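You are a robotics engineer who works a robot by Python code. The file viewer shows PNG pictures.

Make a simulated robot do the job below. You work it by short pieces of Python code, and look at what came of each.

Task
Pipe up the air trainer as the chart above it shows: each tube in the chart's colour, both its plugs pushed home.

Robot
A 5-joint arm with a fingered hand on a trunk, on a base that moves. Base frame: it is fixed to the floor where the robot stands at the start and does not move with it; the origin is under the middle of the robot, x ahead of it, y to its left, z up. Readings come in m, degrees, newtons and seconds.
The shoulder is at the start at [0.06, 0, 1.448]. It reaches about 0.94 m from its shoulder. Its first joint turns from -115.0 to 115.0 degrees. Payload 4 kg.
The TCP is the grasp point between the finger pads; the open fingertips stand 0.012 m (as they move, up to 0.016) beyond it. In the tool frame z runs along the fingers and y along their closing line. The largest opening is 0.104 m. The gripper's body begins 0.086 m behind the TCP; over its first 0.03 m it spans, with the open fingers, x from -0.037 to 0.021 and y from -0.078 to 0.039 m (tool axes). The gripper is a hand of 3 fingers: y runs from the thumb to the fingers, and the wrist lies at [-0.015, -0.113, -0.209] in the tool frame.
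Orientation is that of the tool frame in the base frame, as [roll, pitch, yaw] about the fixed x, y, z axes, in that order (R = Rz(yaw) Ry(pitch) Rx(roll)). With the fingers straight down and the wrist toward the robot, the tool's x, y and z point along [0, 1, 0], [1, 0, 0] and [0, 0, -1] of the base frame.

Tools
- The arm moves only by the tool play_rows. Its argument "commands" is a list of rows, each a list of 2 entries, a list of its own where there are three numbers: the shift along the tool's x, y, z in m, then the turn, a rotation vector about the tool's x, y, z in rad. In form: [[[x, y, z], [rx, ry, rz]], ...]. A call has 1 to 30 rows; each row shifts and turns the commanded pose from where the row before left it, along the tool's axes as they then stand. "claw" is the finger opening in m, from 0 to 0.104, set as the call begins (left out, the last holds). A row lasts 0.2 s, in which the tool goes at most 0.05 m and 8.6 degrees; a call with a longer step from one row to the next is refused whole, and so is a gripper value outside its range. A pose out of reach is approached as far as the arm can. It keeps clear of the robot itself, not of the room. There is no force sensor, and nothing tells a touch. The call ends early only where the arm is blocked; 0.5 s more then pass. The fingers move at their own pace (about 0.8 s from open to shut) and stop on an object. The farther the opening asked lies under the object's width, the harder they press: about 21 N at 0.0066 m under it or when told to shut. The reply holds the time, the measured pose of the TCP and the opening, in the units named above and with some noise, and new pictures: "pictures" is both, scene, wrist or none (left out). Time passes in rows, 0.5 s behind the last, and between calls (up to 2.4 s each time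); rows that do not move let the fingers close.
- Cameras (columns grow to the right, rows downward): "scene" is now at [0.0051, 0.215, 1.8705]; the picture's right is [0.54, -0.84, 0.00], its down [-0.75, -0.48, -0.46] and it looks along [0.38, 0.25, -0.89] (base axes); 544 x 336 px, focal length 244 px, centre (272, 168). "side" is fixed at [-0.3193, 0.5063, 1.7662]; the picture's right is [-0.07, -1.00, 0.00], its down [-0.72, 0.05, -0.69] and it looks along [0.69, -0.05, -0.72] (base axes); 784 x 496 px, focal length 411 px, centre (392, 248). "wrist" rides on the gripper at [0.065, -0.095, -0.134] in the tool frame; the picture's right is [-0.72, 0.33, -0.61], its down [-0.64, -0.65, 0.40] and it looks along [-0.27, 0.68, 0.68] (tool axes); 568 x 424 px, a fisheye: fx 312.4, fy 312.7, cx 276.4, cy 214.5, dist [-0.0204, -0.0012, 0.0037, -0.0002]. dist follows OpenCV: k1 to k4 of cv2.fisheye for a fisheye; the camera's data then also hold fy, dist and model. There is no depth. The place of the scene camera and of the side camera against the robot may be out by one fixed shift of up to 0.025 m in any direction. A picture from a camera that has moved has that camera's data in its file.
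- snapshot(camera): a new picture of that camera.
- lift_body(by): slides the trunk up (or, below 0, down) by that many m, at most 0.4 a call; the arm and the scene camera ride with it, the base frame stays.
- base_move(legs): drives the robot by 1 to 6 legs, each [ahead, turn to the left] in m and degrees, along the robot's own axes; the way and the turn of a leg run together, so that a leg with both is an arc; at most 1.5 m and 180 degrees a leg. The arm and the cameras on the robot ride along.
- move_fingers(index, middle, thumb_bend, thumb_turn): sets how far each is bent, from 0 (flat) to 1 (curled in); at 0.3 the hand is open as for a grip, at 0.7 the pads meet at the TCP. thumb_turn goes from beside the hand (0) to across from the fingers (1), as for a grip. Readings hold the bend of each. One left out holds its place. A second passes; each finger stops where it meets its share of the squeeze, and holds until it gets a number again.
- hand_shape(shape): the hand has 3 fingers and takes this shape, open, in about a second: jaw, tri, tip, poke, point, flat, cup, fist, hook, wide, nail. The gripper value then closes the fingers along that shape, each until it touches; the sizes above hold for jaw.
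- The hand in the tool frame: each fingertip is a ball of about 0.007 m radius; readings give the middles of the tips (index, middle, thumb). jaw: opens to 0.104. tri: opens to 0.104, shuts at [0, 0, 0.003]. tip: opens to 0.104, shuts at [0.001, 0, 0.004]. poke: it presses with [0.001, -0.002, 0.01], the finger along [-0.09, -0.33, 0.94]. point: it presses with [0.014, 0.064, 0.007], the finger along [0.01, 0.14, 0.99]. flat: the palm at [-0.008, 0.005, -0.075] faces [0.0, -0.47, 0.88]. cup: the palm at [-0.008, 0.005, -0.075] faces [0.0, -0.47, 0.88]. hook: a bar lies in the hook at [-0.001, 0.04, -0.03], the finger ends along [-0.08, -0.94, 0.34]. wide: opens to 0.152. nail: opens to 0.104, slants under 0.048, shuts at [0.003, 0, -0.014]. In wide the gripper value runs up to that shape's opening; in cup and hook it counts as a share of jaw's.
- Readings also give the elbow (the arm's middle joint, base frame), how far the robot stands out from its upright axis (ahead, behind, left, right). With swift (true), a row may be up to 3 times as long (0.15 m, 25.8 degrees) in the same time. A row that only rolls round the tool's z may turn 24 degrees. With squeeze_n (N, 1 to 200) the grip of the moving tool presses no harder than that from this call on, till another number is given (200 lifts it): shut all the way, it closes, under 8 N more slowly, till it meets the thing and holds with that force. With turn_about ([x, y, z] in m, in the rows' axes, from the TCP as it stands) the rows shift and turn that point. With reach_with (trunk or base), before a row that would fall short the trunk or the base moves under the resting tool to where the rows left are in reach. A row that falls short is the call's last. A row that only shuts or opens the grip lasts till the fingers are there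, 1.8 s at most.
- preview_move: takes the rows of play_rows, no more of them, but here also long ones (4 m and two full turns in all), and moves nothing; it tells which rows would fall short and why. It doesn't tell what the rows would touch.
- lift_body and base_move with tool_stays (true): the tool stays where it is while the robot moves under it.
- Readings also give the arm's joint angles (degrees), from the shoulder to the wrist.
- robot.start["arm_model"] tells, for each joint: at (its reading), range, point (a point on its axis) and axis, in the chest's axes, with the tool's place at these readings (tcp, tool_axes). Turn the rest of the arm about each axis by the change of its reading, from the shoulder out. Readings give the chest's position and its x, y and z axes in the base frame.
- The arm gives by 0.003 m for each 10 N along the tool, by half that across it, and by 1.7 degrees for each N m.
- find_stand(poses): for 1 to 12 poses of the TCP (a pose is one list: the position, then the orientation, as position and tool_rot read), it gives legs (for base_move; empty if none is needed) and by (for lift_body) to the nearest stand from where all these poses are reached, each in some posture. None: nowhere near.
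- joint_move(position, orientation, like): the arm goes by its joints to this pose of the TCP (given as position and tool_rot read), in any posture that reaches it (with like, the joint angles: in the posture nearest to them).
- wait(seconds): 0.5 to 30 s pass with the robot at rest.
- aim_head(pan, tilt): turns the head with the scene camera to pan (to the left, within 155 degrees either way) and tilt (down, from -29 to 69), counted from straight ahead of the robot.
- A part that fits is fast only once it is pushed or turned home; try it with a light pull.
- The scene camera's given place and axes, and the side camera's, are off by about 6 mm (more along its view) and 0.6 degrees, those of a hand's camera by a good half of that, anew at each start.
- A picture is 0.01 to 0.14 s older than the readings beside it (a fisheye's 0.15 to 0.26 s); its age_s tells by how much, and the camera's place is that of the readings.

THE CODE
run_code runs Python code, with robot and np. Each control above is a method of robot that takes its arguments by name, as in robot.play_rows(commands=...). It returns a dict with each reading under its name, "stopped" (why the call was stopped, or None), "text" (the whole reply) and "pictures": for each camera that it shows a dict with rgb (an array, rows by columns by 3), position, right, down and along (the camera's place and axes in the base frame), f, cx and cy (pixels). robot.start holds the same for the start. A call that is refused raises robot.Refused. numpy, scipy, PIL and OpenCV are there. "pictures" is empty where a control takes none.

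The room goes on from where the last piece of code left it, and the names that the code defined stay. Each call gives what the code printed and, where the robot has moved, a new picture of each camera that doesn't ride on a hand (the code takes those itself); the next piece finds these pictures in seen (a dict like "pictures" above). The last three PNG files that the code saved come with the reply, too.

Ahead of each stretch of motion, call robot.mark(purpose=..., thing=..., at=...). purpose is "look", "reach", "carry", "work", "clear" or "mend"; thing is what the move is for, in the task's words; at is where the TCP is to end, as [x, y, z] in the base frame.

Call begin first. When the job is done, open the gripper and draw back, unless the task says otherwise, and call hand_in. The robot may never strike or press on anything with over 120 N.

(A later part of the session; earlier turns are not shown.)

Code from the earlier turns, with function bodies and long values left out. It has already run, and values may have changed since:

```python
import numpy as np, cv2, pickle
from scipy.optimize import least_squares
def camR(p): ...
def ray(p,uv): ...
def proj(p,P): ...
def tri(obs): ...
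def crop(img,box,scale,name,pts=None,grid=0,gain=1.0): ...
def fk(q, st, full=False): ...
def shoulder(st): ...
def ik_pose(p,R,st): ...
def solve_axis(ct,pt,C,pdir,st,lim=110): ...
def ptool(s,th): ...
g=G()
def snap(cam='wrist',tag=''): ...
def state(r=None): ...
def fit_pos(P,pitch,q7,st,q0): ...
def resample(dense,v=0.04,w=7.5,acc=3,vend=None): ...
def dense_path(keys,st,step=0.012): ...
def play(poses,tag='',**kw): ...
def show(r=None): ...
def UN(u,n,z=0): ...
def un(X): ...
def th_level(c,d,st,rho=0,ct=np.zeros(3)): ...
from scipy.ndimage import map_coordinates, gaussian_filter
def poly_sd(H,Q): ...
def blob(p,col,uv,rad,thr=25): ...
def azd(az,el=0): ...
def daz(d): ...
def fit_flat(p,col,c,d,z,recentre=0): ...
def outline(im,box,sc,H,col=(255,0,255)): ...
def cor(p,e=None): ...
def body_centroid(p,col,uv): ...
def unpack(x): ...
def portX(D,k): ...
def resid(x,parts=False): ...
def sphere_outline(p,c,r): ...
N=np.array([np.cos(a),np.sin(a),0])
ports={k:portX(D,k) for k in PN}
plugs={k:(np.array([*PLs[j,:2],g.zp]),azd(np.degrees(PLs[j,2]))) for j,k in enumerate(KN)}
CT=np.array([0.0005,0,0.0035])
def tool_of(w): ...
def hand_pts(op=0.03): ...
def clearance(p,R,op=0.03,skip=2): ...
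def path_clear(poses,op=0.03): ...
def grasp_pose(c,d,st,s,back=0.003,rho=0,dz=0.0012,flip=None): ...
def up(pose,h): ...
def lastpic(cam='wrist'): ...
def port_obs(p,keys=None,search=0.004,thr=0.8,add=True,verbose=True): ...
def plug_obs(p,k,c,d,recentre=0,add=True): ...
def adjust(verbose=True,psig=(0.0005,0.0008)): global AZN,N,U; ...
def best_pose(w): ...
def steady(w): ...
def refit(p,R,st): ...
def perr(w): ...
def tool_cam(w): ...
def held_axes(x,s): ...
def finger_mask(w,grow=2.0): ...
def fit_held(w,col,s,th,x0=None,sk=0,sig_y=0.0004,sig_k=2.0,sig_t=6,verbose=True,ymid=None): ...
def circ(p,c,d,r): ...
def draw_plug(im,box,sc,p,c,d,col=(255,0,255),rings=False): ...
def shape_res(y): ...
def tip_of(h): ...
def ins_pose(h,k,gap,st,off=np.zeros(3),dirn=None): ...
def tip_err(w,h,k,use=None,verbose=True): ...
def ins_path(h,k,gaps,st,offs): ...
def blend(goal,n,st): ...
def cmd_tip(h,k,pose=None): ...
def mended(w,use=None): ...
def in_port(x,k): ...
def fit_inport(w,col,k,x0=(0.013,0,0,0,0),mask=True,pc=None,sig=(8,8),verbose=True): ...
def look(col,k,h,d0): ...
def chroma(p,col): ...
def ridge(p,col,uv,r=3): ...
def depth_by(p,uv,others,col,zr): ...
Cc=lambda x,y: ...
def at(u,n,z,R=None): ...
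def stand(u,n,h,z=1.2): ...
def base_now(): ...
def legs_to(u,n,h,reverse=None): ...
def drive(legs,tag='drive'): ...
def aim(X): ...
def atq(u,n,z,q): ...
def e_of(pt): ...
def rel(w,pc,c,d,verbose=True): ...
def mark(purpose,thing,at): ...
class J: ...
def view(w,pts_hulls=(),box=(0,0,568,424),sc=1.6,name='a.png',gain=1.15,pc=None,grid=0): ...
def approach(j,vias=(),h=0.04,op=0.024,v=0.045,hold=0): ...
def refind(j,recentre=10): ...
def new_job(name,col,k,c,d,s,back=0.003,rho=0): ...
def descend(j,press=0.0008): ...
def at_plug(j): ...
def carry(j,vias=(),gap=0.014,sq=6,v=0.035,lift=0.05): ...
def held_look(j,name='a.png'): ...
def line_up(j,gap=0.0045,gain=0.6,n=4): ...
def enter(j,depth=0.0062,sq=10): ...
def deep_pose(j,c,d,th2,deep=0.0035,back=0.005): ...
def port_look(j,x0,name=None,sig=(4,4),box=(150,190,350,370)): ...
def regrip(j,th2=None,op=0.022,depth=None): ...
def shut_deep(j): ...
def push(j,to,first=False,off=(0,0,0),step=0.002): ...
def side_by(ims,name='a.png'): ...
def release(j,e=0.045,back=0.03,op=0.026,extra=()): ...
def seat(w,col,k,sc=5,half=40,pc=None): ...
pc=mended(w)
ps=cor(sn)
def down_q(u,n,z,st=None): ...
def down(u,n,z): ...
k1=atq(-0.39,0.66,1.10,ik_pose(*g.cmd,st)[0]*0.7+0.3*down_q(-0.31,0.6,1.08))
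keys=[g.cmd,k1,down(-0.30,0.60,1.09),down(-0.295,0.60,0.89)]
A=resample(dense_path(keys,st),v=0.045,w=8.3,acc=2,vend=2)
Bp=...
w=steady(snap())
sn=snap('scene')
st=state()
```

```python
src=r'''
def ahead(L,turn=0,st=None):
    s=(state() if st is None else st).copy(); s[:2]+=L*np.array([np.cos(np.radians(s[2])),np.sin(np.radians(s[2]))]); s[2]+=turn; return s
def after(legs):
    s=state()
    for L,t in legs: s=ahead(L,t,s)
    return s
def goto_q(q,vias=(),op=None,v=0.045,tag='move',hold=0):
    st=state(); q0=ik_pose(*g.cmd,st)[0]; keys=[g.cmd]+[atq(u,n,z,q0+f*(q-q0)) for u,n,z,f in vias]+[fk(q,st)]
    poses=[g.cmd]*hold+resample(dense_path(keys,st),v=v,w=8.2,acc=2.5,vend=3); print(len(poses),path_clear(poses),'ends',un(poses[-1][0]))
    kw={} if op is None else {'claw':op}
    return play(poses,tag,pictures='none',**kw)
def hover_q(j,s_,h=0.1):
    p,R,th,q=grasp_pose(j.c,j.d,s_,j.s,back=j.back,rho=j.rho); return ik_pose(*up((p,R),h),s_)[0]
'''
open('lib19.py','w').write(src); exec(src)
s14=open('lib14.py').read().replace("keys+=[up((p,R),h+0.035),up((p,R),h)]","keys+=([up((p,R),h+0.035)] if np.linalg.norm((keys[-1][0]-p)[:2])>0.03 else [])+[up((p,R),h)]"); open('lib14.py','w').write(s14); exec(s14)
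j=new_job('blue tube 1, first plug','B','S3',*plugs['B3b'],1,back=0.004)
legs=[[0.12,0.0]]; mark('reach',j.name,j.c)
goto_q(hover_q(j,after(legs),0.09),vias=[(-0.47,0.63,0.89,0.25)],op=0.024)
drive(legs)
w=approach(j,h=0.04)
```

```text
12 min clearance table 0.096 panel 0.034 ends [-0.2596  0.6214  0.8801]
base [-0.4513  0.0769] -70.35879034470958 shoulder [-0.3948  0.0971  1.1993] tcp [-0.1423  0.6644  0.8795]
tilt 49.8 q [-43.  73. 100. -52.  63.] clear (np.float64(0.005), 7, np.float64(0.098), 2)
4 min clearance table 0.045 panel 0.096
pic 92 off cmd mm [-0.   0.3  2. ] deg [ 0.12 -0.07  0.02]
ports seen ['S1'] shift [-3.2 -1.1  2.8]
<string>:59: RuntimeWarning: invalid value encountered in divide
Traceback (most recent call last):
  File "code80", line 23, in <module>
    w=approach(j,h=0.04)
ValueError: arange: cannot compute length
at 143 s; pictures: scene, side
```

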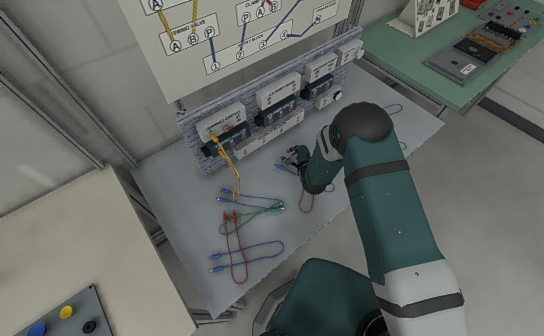

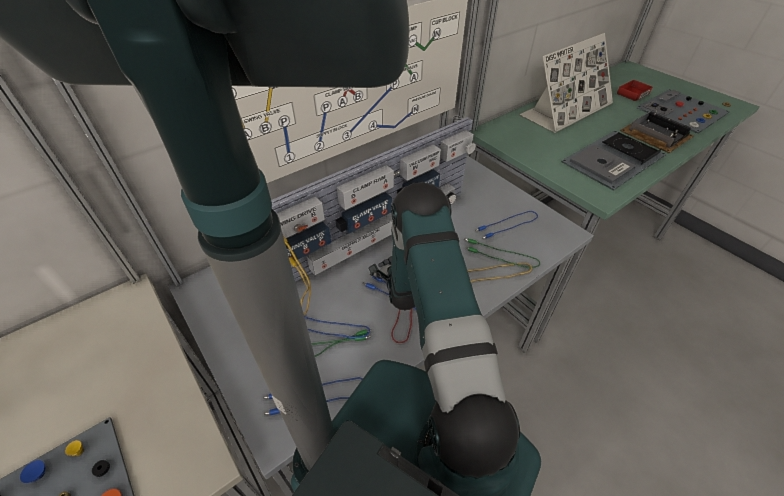

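```python
w=j.w; pc=cor(w)
im=crop(w['rgb'],(0,0,568,424),1.8,None,pts=[(*proj(pc,ports[k_]),k_) for k_ in('S1','S2','S3','S4')])
for k_ in('B3a','B3b'): draw_plug(im,(0,0),1.8,pc,*plugs[k_])
im.save('a.png'); print(w['rd']['position'],w['pos0'][0],w['position'])
```

```text
[0.4692, 0.4886, 0.8321] [0.3559 0.5033 0.9679] [0.3569 0.502  0.9676]
at 143 s; pictures: a.png
```

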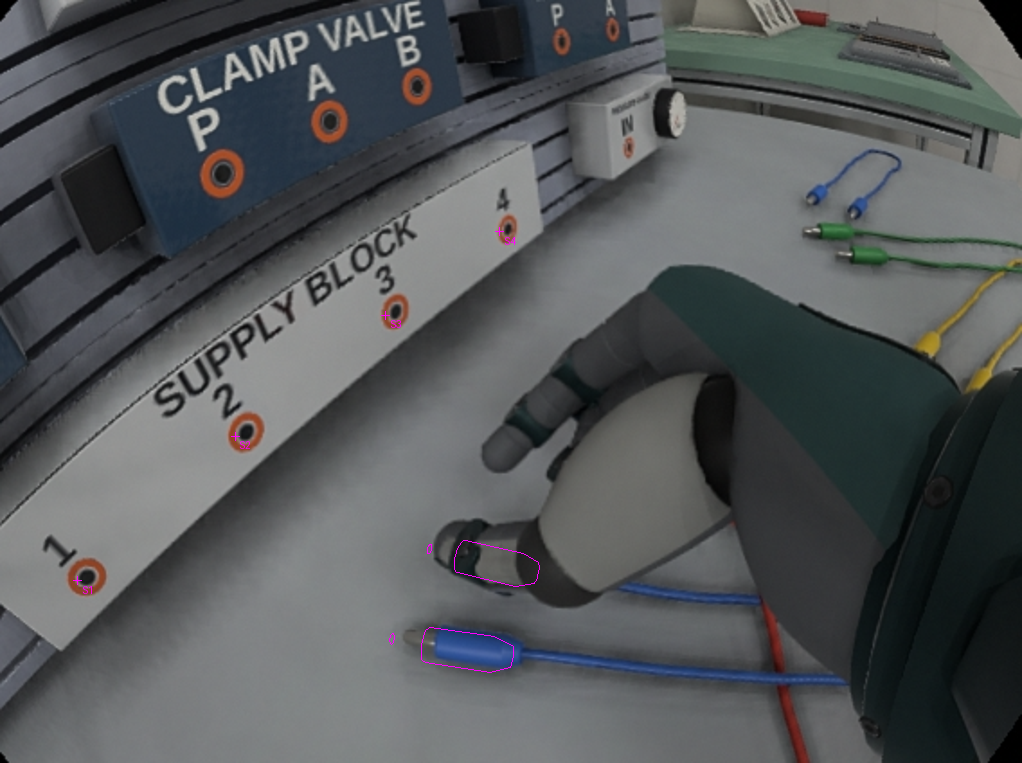

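```python
src=r'''
def pnp(w,search=0.011,sig=(0.004,0.002),thr=0.75,verbose=True):
    obs=port_obs(w,None,search=search,thr=thr,add=False,verbose=False); pc=cor(w); ks=list(obs)
    if not ks: return pc,obs
    X=np.array([ports[j] for j in ks]); uv=np.array([obs[j][1] for j in ks])
    f=lambda e:np.r_[((proj(cor(pc,e),X)-uv)/0.3).ravel(),e[:3]/sig[0],e[3:]/sig[1]]
    so=least_squares(f,np.zeros(6),x_scale=1e-3,loss='soft_l1'); q=cor(pc,so.x); q['seen']=ks
    if verbose: print(w['cam'],w['id'],len(ks),'ports; shift unz mm',np.round(1e3*un(q['position']-pc['position']),1),'turn deg',np.round(un(np.degrees(camR(pc)@so.x[3:])),2),'res %.2f'%(0.3*np.sqrt(np.mean(so.fun[:-6]**2))))
    return q,obs
'''
open('lib20.py','w').write(src); exec(src)
q_,obs=pnp(w); print({k_:np.round(1e3*un(v[0]-ports[k_]),1) for k_,v in obs.items()})
sn=snap('scene')
for p in g.pics:
    if p['cam']=='scene' and p['id'] in (0,6,36,73,75,88,90,91,sn['id']): pnp(p,thr=0.45,sig=(0.005,0.0005))
for i in (71,76,78,82,87): pnp(g.pics[i])
print([(t,r_['robot x, y, heading'],r_['chest position']) for t,r_,c_ in g.log[-4:]])
```

```text
wrist 92 8 ports; shift unz mm [-3.6  2.2  0.5] turn deg [0.01 0.11 0.12] res 0.08
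{'CV_P': array([ 5. , -0. , -0.9]), 'CV_A': array([ 5.7, -0. , -0.8]), 'CV_B': array([ 6.6,  0. , -0.7]), 'VV_P': array([ 9. ,  0. , -0.4]), 'S1': array([ 3.7, -0. , -2.1]), 'S2': array([ 4.8,  0. , -2. ]), 'S3': array([ 6.2,  0. , -2. ]), 'S4': array([ 7.6,  0. , -2. ])}
scene 0 11 ports; shift unz mm [-0.1 -0.2  0.4] turn deg [ 0.  0. -0.] res 0.09
scene 6 11 ports; shift unz mm [-0.  -1.4  0.9] turn deg [-0.    0.01 -0.01] res 0.23
scene 36 11 ports; shift unz mm [ 0.4 -0.2 -0.6] turn deg [-0.  0. -0.] res 0.09
scene 73 13 ports; shift unz mm [-0.  -1.5  1. ] turn deg [-0.  0. -0.] res 0.11
scene 75 1 ports; shift unz mm [ 5.6 -6.3 -2.2] turn deg [-0. -0. -0.] res 0.04
scene 91 1 ports; shift unz mm [ 5.5 -6.6 -2.3] turn deg [-0. -0. -0.] res 0.04
scene 93 1 ports; shift unz mm [ 5.2 -6.4 -2.4] turn deg [-0. -0. -0.] res 0.04
wrist 71 2 ports; shift unz mm [-0.3  0.  -0.2] turn deg [-0.    0.01  0.  ] res 0.03
wrist 76 4 ports; shift unz mm [-1.8  0.5 -0.3] turn deg [0.01 0.06 0.04] res 0.05
wrist 78 6 ports; shift unz mm [-0.8  0.5  0.6] turn deg [ 0.06 -0.02  0.03] res 0.07
wrist 82 7 ports; shift unz mm [-1.1  0.4  0.3] turn deg [0.   0.05 0.02] res 0.04
wrist 87 6 ports; shift unz mm [0.5 1.7 0.9] turn deg [ 0.08 -0.    0.02] res 0.08
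[('sweep loop', [-0.2831, 0.4884, -36.6], [-0.2853, 0.4915, 1.1993]), ('move', [-0.2831, 0.4884, -36.6], [-0.2852, 0.4914, 1.1993]), ('drive', [-0.1849, 0.4191, -36.6], [-0.1871, 0.4178, 1.1993]), ('over blue tube 1, first plug', [-0.1849, 0.4192, -36.6], [-0.1868, 0.4175, 1.1993])]
at 143 s; pictures: none, as the robot has not moved
```

```python
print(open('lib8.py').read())
w=g.pics[92]; print(w['cam'],len(g.pics))
crop(w['rgb'],(0,0,568,424),2,None,gain=1.2).save('a.png')
for nm,cam in (('b.png','scene'),('c.png','side')):
    p=snap(cam) ; h_,w_=p['rgb'].shape[:2]; crop(p['rgb'],(0,0,w_,h_),2 if cam=='scene' else 1.5,None,gain=1.1).save(nm)
```

```text
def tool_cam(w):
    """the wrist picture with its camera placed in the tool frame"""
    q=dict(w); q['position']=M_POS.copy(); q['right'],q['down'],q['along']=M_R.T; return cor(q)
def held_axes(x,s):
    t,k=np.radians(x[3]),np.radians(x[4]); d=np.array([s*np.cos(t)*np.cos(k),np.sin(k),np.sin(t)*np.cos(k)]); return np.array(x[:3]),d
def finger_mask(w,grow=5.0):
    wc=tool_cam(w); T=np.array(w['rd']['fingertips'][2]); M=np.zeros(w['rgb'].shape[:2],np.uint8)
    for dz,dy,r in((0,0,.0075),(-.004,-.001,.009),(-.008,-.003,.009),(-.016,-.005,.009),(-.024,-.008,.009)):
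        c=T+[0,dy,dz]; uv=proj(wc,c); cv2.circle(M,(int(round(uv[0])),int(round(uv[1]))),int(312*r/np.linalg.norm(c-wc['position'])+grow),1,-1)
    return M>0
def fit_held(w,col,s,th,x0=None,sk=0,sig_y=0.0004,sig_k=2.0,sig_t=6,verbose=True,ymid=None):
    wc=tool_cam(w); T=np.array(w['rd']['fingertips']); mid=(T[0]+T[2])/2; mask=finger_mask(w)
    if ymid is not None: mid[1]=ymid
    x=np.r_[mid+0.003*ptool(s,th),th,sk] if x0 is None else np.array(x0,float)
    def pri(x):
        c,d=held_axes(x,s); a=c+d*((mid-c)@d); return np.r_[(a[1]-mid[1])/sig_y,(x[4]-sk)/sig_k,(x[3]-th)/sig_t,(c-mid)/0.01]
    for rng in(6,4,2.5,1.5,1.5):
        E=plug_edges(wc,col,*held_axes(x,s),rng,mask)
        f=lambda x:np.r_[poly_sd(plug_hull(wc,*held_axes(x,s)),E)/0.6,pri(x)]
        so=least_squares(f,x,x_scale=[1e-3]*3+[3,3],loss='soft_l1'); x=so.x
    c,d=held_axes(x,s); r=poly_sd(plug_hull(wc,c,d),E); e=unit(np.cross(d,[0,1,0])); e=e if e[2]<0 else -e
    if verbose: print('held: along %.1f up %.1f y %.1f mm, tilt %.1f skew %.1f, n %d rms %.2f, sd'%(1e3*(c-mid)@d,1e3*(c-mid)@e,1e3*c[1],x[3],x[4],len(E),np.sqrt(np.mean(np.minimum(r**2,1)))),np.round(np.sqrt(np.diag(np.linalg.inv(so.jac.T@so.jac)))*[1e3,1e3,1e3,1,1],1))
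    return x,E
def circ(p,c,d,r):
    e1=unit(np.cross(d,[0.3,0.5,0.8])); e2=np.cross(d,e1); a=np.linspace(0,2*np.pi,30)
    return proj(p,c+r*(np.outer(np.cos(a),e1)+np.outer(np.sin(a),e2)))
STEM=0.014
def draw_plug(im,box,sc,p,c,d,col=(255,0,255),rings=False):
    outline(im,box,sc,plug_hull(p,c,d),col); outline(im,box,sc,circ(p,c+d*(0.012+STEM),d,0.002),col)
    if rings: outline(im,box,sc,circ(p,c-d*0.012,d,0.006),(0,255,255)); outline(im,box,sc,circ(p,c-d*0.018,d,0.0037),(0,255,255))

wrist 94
at 143 s; pictures: a.png, b.png, c.png
```

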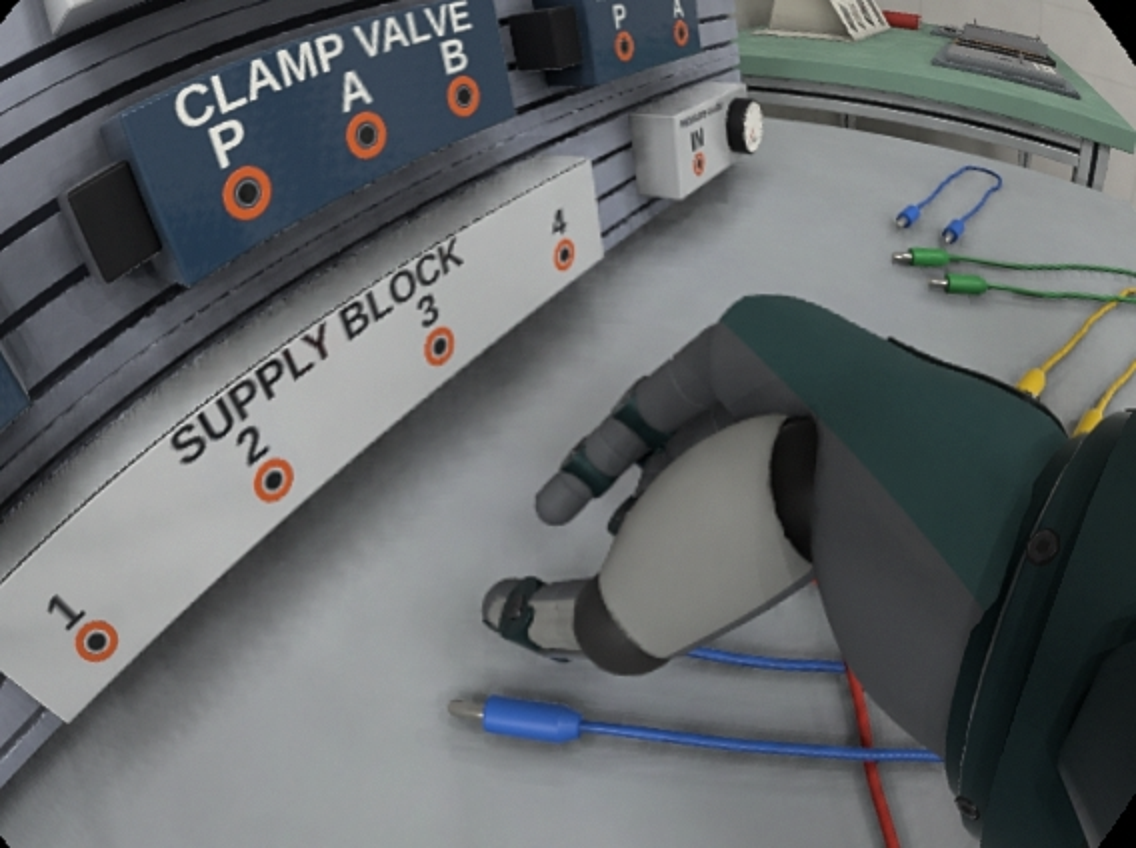

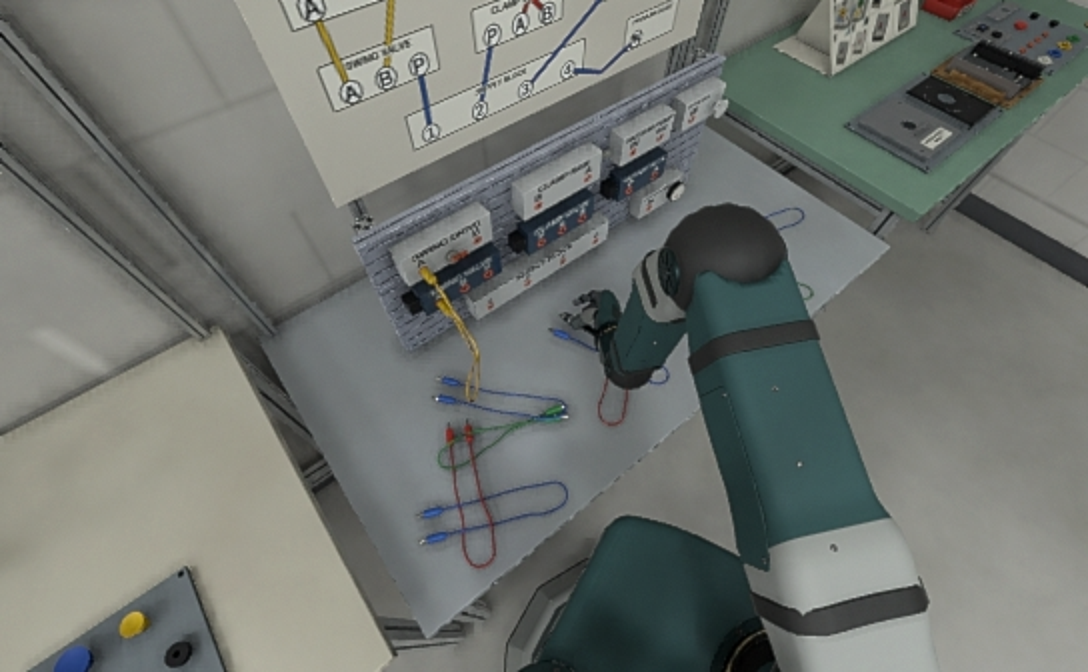

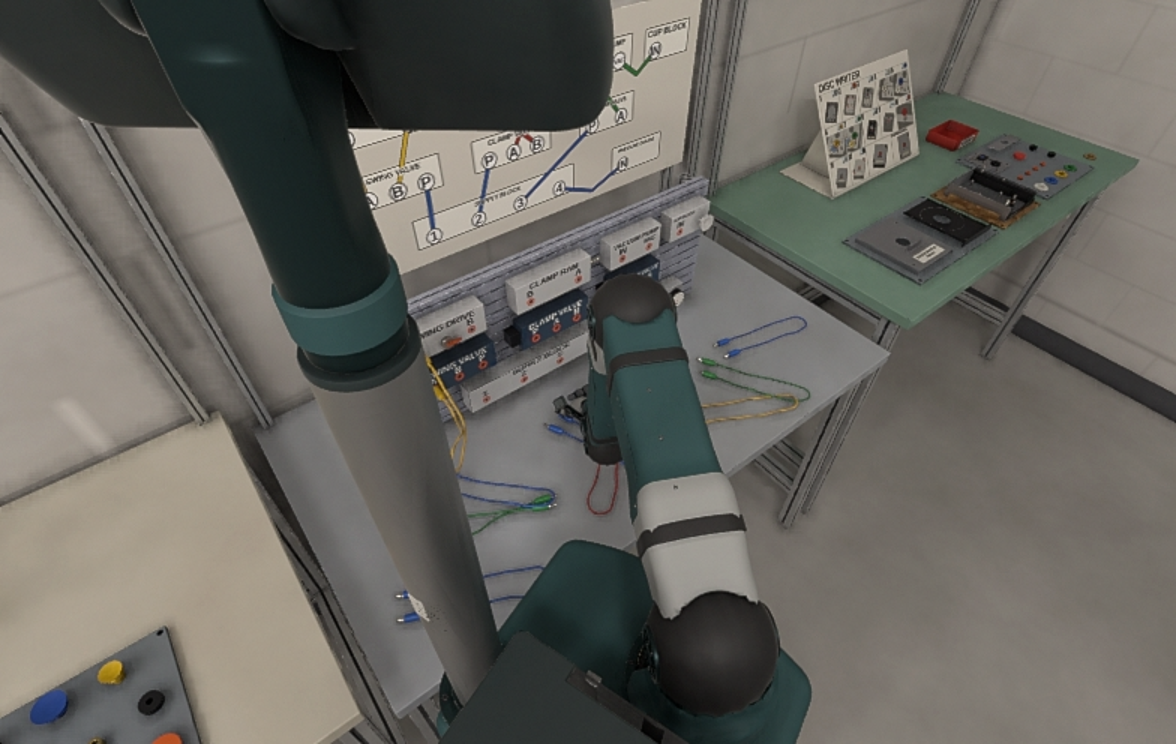

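```python
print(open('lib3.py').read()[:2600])
src='''
def shift_world(dv):
    dv=np.array([dv[0],dv[1],0.]); g.shift=getattr(g,'shift',np.zeros(3))+dv
    for k in ports: ports[k]=ports[k]+dv
    for k in plugs: plugs[k]=(plugs[k][0]+dv,plugs[k][1])
    print('world shifted by mm',np.round(1e3*un(dv),1),'total',np.round(1e3*un(g.shift),1)); return dv
def world_off(w,X,**kw):
    """where point X of the map stands by this picture's readings, less X"""
    q,obs=pnp(w,**kw); pc=cor(w); return pc['position']+camR(pc)@camR(q).T@(X-q['position'])-X,len(obs)
_blob=blob
def blob(p,col,uv,rad,thr=25):
    with np.errstate(all='ignore'): r=_blob(p,col,uv,rad,thr)
    return r if np.all(np.isfinite(r)) and np.linalg.norm(r-uv)<2*rad else np.array(uv)
'''
open('lib21.py','w').write(src); exec(src)
ws=[steady(snap(tag='B3b hover')) for i in range(3)]+[g.pics[92]]
for w in ws:
    dv,n_=world_off(w,j.c); r=fit_flat(cor(w),'B',plugs['B3a'][0]+dv,plugs['B3a'][1],g.zp,10)
    print('   off',np.round(1e3*un(dv),1),'B3a by readings - map',np.round(1e3*un(r[0]-plugs['B3a'][0]),1),daz(r[1]),daz(plugs['B3a'][1]),r[3])
print(un(j.c),un(plugs['B3b'][0]),daz(j.d),j.th)
```

```text
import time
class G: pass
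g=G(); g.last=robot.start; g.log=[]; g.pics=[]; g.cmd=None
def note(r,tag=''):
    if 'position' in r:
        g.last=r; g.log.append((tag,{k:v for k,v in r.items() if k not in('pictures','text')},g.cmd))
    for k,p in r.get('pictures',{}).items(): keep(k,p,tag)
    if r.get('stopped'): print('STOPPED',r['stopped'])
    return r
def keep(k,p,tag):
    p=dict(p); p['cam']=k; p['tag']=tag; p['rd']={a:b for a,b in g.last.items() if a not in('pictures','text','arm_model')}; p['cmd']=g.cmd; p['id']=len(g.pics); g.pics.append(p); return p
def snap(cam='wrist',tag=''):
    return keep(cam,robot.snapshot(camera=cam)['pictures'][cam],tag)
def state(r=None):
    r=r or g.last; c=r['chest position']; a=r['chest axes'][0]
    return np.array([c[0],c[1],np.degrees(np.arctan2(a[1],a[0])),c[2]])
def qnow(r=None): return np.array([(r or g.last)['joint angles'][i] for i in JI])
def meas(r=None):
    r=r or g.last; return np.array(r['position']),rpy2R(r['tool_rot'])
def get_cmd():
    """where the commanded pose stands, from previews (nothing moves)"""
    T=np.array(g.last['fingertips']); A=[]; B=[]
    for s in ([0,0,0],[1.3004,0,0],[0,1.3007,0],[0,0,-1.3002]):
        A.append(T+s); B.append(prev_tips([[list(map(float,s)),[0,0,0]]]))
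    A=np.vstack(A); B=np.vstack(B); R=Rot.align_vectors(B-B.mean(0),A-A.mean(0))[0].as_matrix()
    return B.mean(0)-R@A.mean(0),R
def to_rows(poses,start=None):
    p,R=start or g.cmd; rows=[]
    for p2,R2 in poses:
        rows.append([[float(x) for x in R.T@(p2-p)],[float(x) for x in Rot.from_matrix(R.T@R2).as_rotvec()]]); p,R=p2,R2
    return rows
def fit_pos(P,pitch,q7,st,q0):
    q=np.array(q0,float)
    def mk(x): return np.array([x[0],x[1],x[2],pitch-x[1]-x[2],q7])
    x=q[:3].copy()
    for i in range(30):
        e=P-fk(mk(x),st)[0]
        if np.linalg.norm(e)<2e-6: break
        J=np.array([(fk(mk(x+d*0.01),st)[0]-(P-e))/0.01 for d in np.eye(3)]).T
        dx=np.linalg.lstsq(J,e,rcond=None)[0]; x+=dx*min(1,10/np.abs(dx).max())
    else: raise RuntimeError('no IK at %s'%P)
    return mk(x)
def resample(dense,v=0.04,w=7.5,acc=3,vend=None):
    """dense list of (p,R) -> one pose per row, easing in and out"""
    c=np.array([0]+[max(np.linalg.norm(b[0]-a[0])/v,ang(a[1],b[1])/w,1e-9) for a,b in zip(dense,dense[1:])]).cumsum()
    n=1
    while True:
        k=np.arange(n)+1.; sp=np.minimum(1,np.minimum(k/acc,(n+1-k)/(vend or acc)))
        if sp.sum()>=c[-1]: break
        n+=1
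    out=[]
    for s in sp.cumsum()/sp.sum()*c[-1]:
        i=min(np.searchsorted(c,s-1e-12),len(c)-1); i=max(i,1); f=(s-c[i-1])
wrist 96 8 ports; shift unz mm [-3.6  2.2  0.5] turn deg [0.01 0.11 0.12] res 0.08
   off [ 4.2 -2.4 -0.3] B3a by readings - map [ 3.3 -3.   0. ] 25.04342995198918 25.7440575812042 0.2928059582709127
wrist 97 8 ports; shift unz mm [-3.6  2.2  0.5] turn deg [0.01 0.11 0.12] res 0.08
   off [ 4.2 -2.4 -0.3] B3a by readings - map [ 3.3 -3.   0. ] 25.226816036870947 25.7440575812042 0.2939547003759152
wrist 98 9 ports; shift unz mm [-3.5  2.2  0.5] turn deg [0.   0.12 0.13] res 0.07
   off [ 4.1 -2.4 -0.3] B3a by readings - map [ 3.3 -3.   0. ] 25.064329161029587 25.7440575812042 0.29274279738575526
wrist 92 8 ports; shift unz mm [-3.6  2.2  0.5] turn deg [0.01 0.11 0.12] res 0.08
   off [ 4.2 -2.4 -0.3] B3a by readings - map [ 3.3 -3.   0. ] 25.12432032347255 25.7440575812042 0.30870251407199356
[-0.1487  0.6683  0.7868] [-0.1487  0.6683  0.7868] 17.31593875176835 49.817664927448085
at 143 s; pictures: none, as the robot has not moved
```

```python
dv=shift_world(UN(0.0037,-0.0026)); j.c=j.c+dv; j.fit=None
w=descend(j)
```

```text
world shifted by mm [ 3.7 -2.6  0. ] total [ 3.7 -2.6  0. ]
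pic 99 off cmd mm [-0.6  1.4  2.1] deg [ 0.3  -0.04 -0.05] pinch - plug: along -2.5 left 0.2 up 3.3
at 144 s; pictures: scene, side, a.png
```

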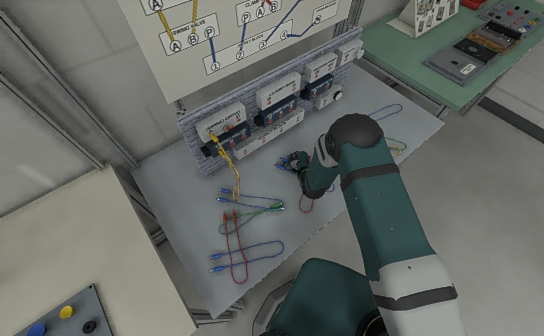

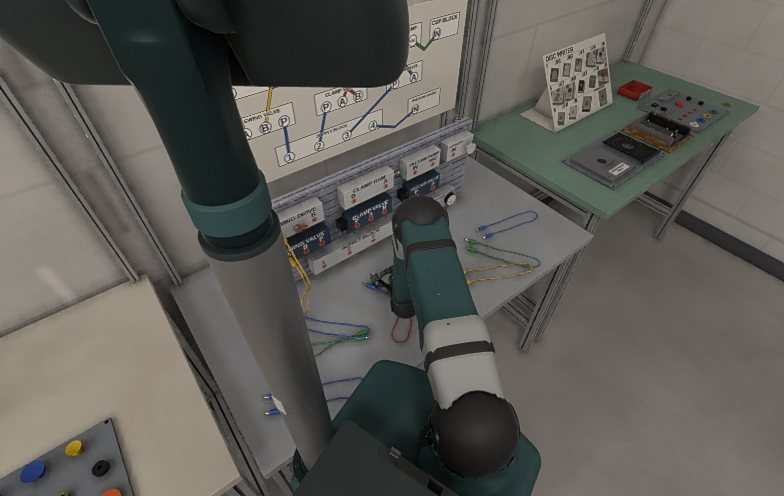

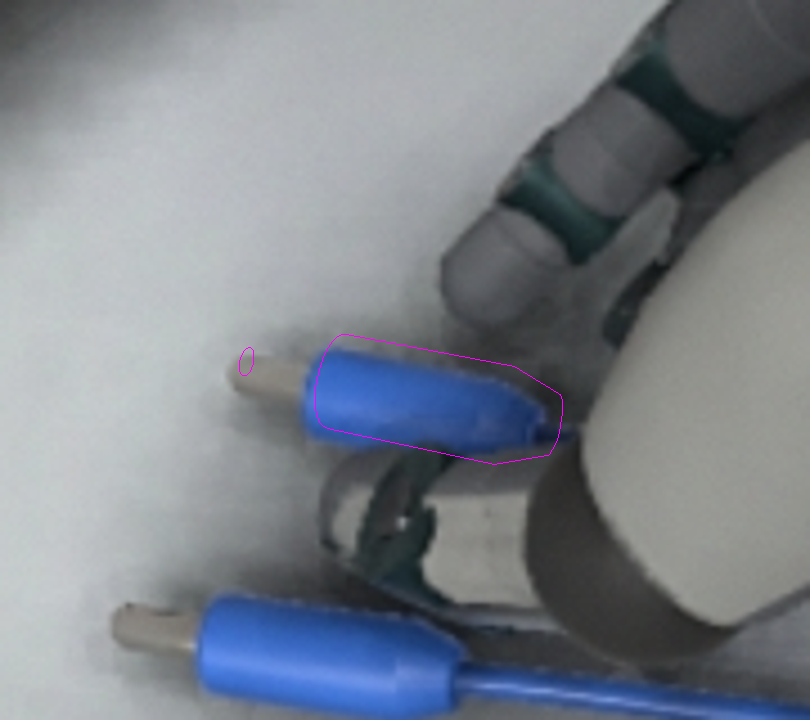

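```python
pc=mended(w); r=fit_flat(pc,'B',j.c,j.d,g.zp); ct,dt=rel(w,pc,r[0],r[1]); print(pc.get('seen'),r[3])
w=carry(j,sink=0.0008,lift=0.035)
```

```text
in tool: along 4.6 up -4.0 y -0.9 tilt 49.2 skew -5.7
['CV_P', 'CV_A', 'S2', 'S3', 'S4'] 0.8278206851182549
closed to 0.0129
9 min clearance table 0.013 panel 0.051
t 147.4 tcp unz [-0.086   0.7164  0.8435] err mm (u,n,z) [-0.1  1.4  1.6] rot err [-0.14  0.16  0.09] w 0.0079 q [-40.8  65.9  87.  -16.6  86.3] chest [ -0.1868   0.4175 -36.5548   1.1993]
held: along 3.3 up -2.1 y 0.1 mm, tilt 44.7 skew 0.7, n 68 rms 0.16, sd [0.2 0.3 0.5 2.1 1.4]
in tool: along 3.3 up -2.2
pic 100 tip-port mm [  2.4 -12.3   4.9] by readings [  1.  -11.6   3.5] cmd [  1.1 -13.6   1.7] az -2.2 el 3.4 ['CV_P', 'CV_A', 'CV_B', 'S2', 'S3', 'S4'] res 0.21
at 147 s; pictures: scene, side, a.png
```

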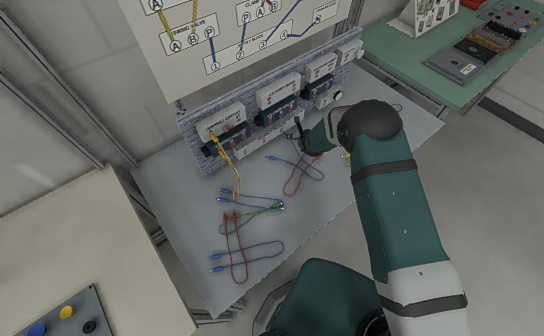

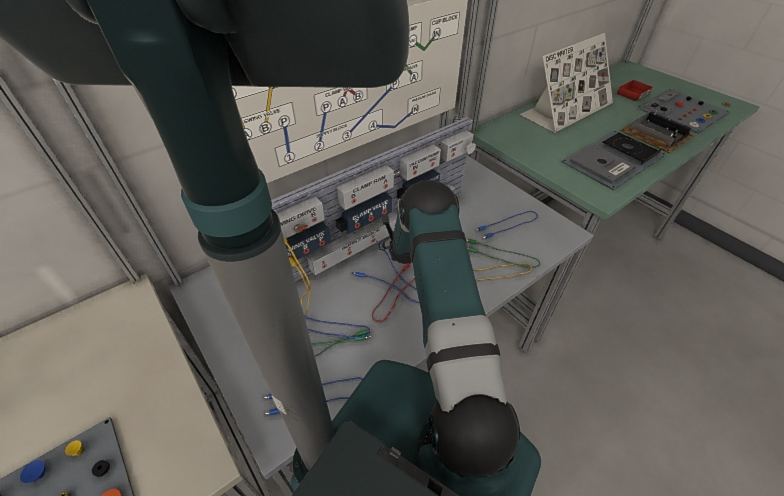

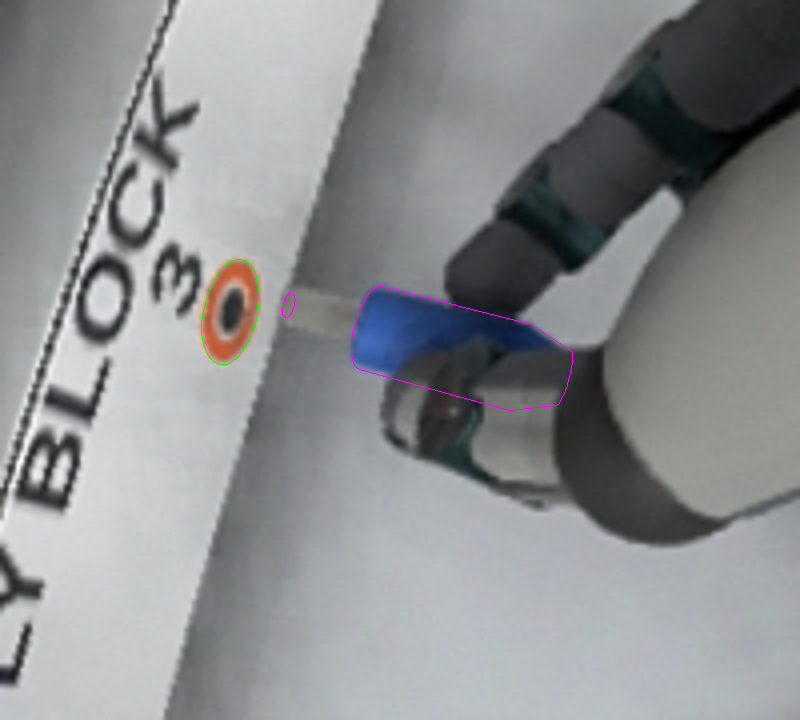

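```python
print([(t,round(r['grip_width'],4)) for t,r,c in g.log if t.startswith(('before','near','enter','shut','push'))])
w=line_up(j); j.im.save('a.png'); show()
```

```text
[('before SV_A', 0.008), ('near SV_A', 0.0062), ('enter SV_A', 0.0074), ('push SV_A', 0.0046), ('push SV_A', 0.0088), ('push SV_A', 0.0087), ('push SV_A', 0.0089), ('push SV_A', 0.0091), ('before SD_A', 0.0048), ('near SD_A', 0.0048), ('enter SD_A', 0.0053), ('enter SD_A', 0.0047), ('shut SD_A', 0.005), ('push SD_A', 0.005), ('push SD_A', 0.0051), ('push SD_A', 0.0043), ('before S3', 0.0079)]
held: along 3.4 up -2.6 y 0.1 mm, tilt 43.3 skew 2.1, n 63 rms 0.16, sd [0.2 0.3 0.5 2.4 1.6]
in tool: along 3.7 up -2.0
pic 101 tip-port mm [ 0.8 -4.4  1.1] by readings [-0.2 -3.2 -0.6] cmd [ 0.3 -4.1 -1.3] az -1.7 el 0.8 ['CV_P', 'CV_A', 'CV_B', 'S2', 'S3', 'S4'] res 0.15
t 148.7 tcp unz [-0.0866  0.7245  0.8404] err mm (u,n,z) [-0.1  0.2  0. ] rot err [-0.06 -0.06  0.18] w 0.0079 q [-41.2  66.5  83.6 -10.8  83.8] chest [ -0.1867   0.4175 -36.5548   1.1993]
at 149 s; pictures: scene, side, a.png
```

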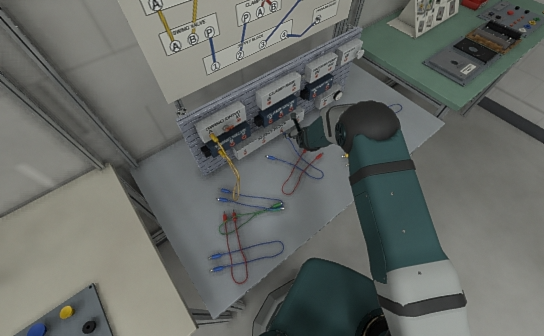

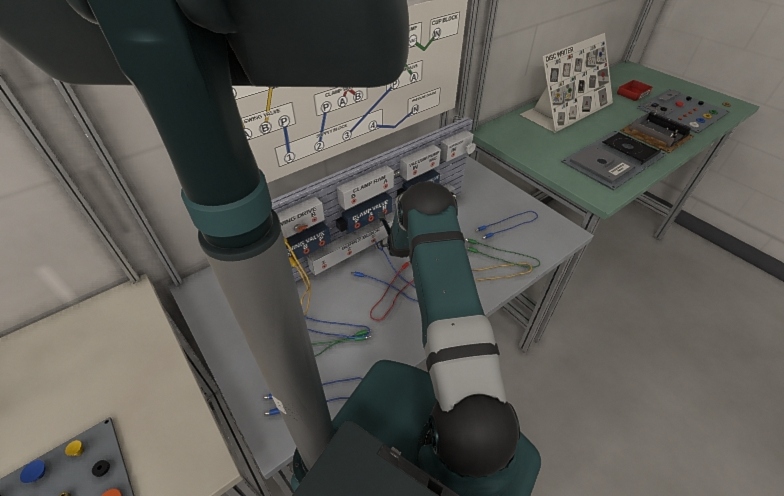

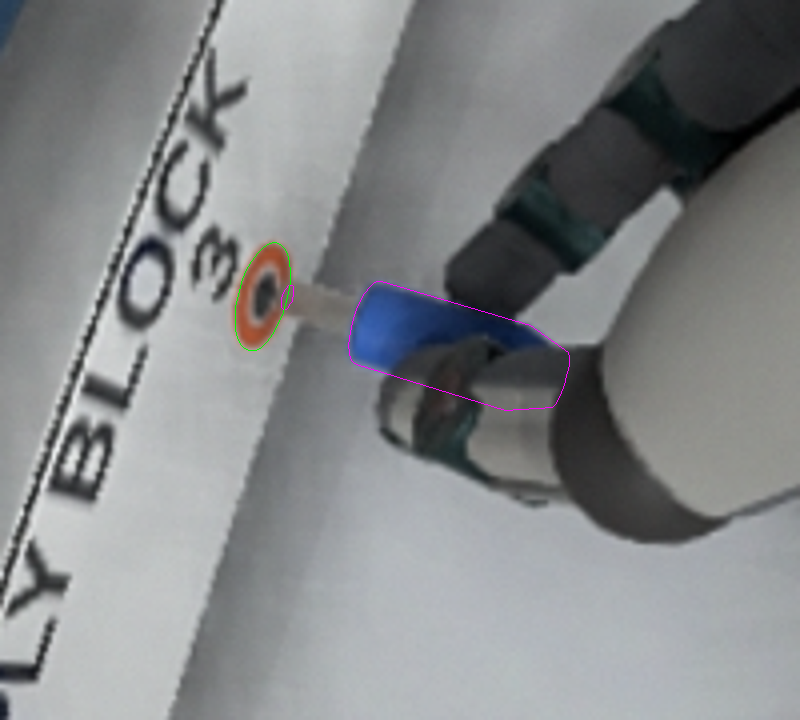

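```python
j.e=j.e-np.array([0.0003,0,0.0003])
w=enter(j,depth=0.0072); show()
```

```text
offset [-0.2  0.  -2.1]
held: along 1.3 up -4.6 y 0.0 mm, tilt 37.9 skew 1.2, n 42 rms 0.18, sd [0.2 0.3 0.5 2.6 1.7]
in tool: along 1.2 up -4.8
pic 102 tip-port mm [ 0.3  3.  -0.4] by readings [-0.8  5.  -1.9] cmd [-0.7  5.  -2.1] az -1.2 el 5.2 ['CV_P', 'CV_A', 'CV_B', 'S2', 'S3'] res 0.18
t 150.6 tcp unz [-0.0853  0.7343  0.8394] err mm (u,n,z) [ 0.8 -1.5 -0.6] rot err [-0.04  0.1   0.07] w 0.009 q [-41.5  67.6  80.5  -8.5  81.8] chest [ -0.1872   0.4173 -36.5708   1.1993]
at 151 s; pictures: scene, side, a.png
```

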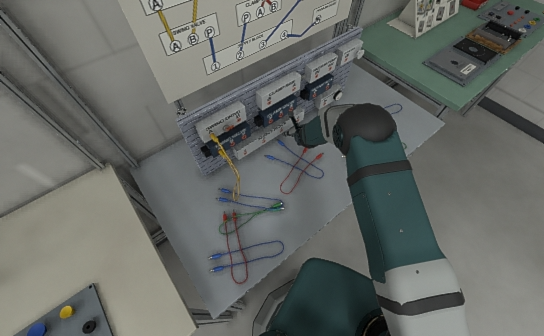

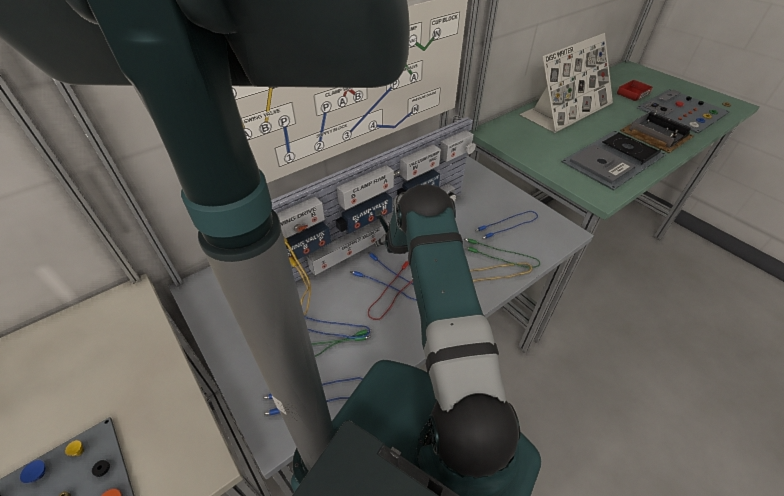

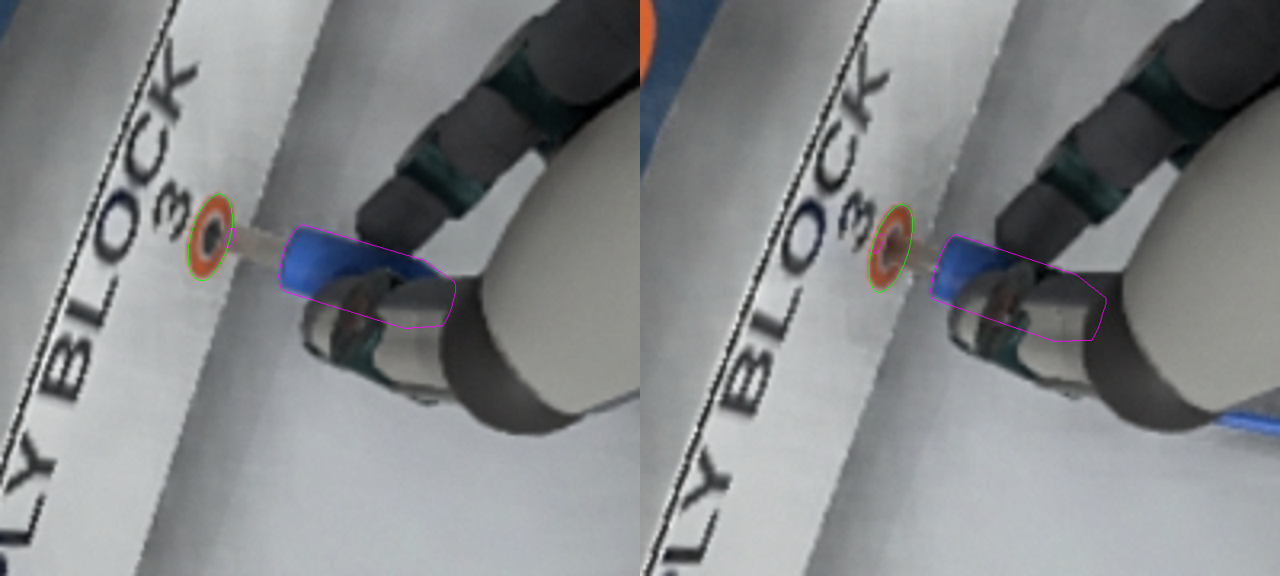

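```python
w=regrip(j,th2=38); show()
```

```text
min clearance table 0.041 panel 0.029
pic 103 S3 depth 11.2 mm az 0.8 el 21.1 off [-0.2  0.1] n 21 rms 0.57 sd [0.2 2.1 0.6]
in tool: along 11.7 up -7.1 y 1.4 tilt 21.8 skew -8.1
t 153.1 tcp unz [-0.0866  0.7318  0.8363] err mm (u,n,z) [1.4 1.2 0.5] rot err [ 0.16  0.02 -0.39] w 0.0205 q [-41.5  67.5  79.5  -4.6  81.8] chest [ -0.1868   0.4176 -36.5548   1.1993]
at 153 s; pictures: scene, side, a.png
```

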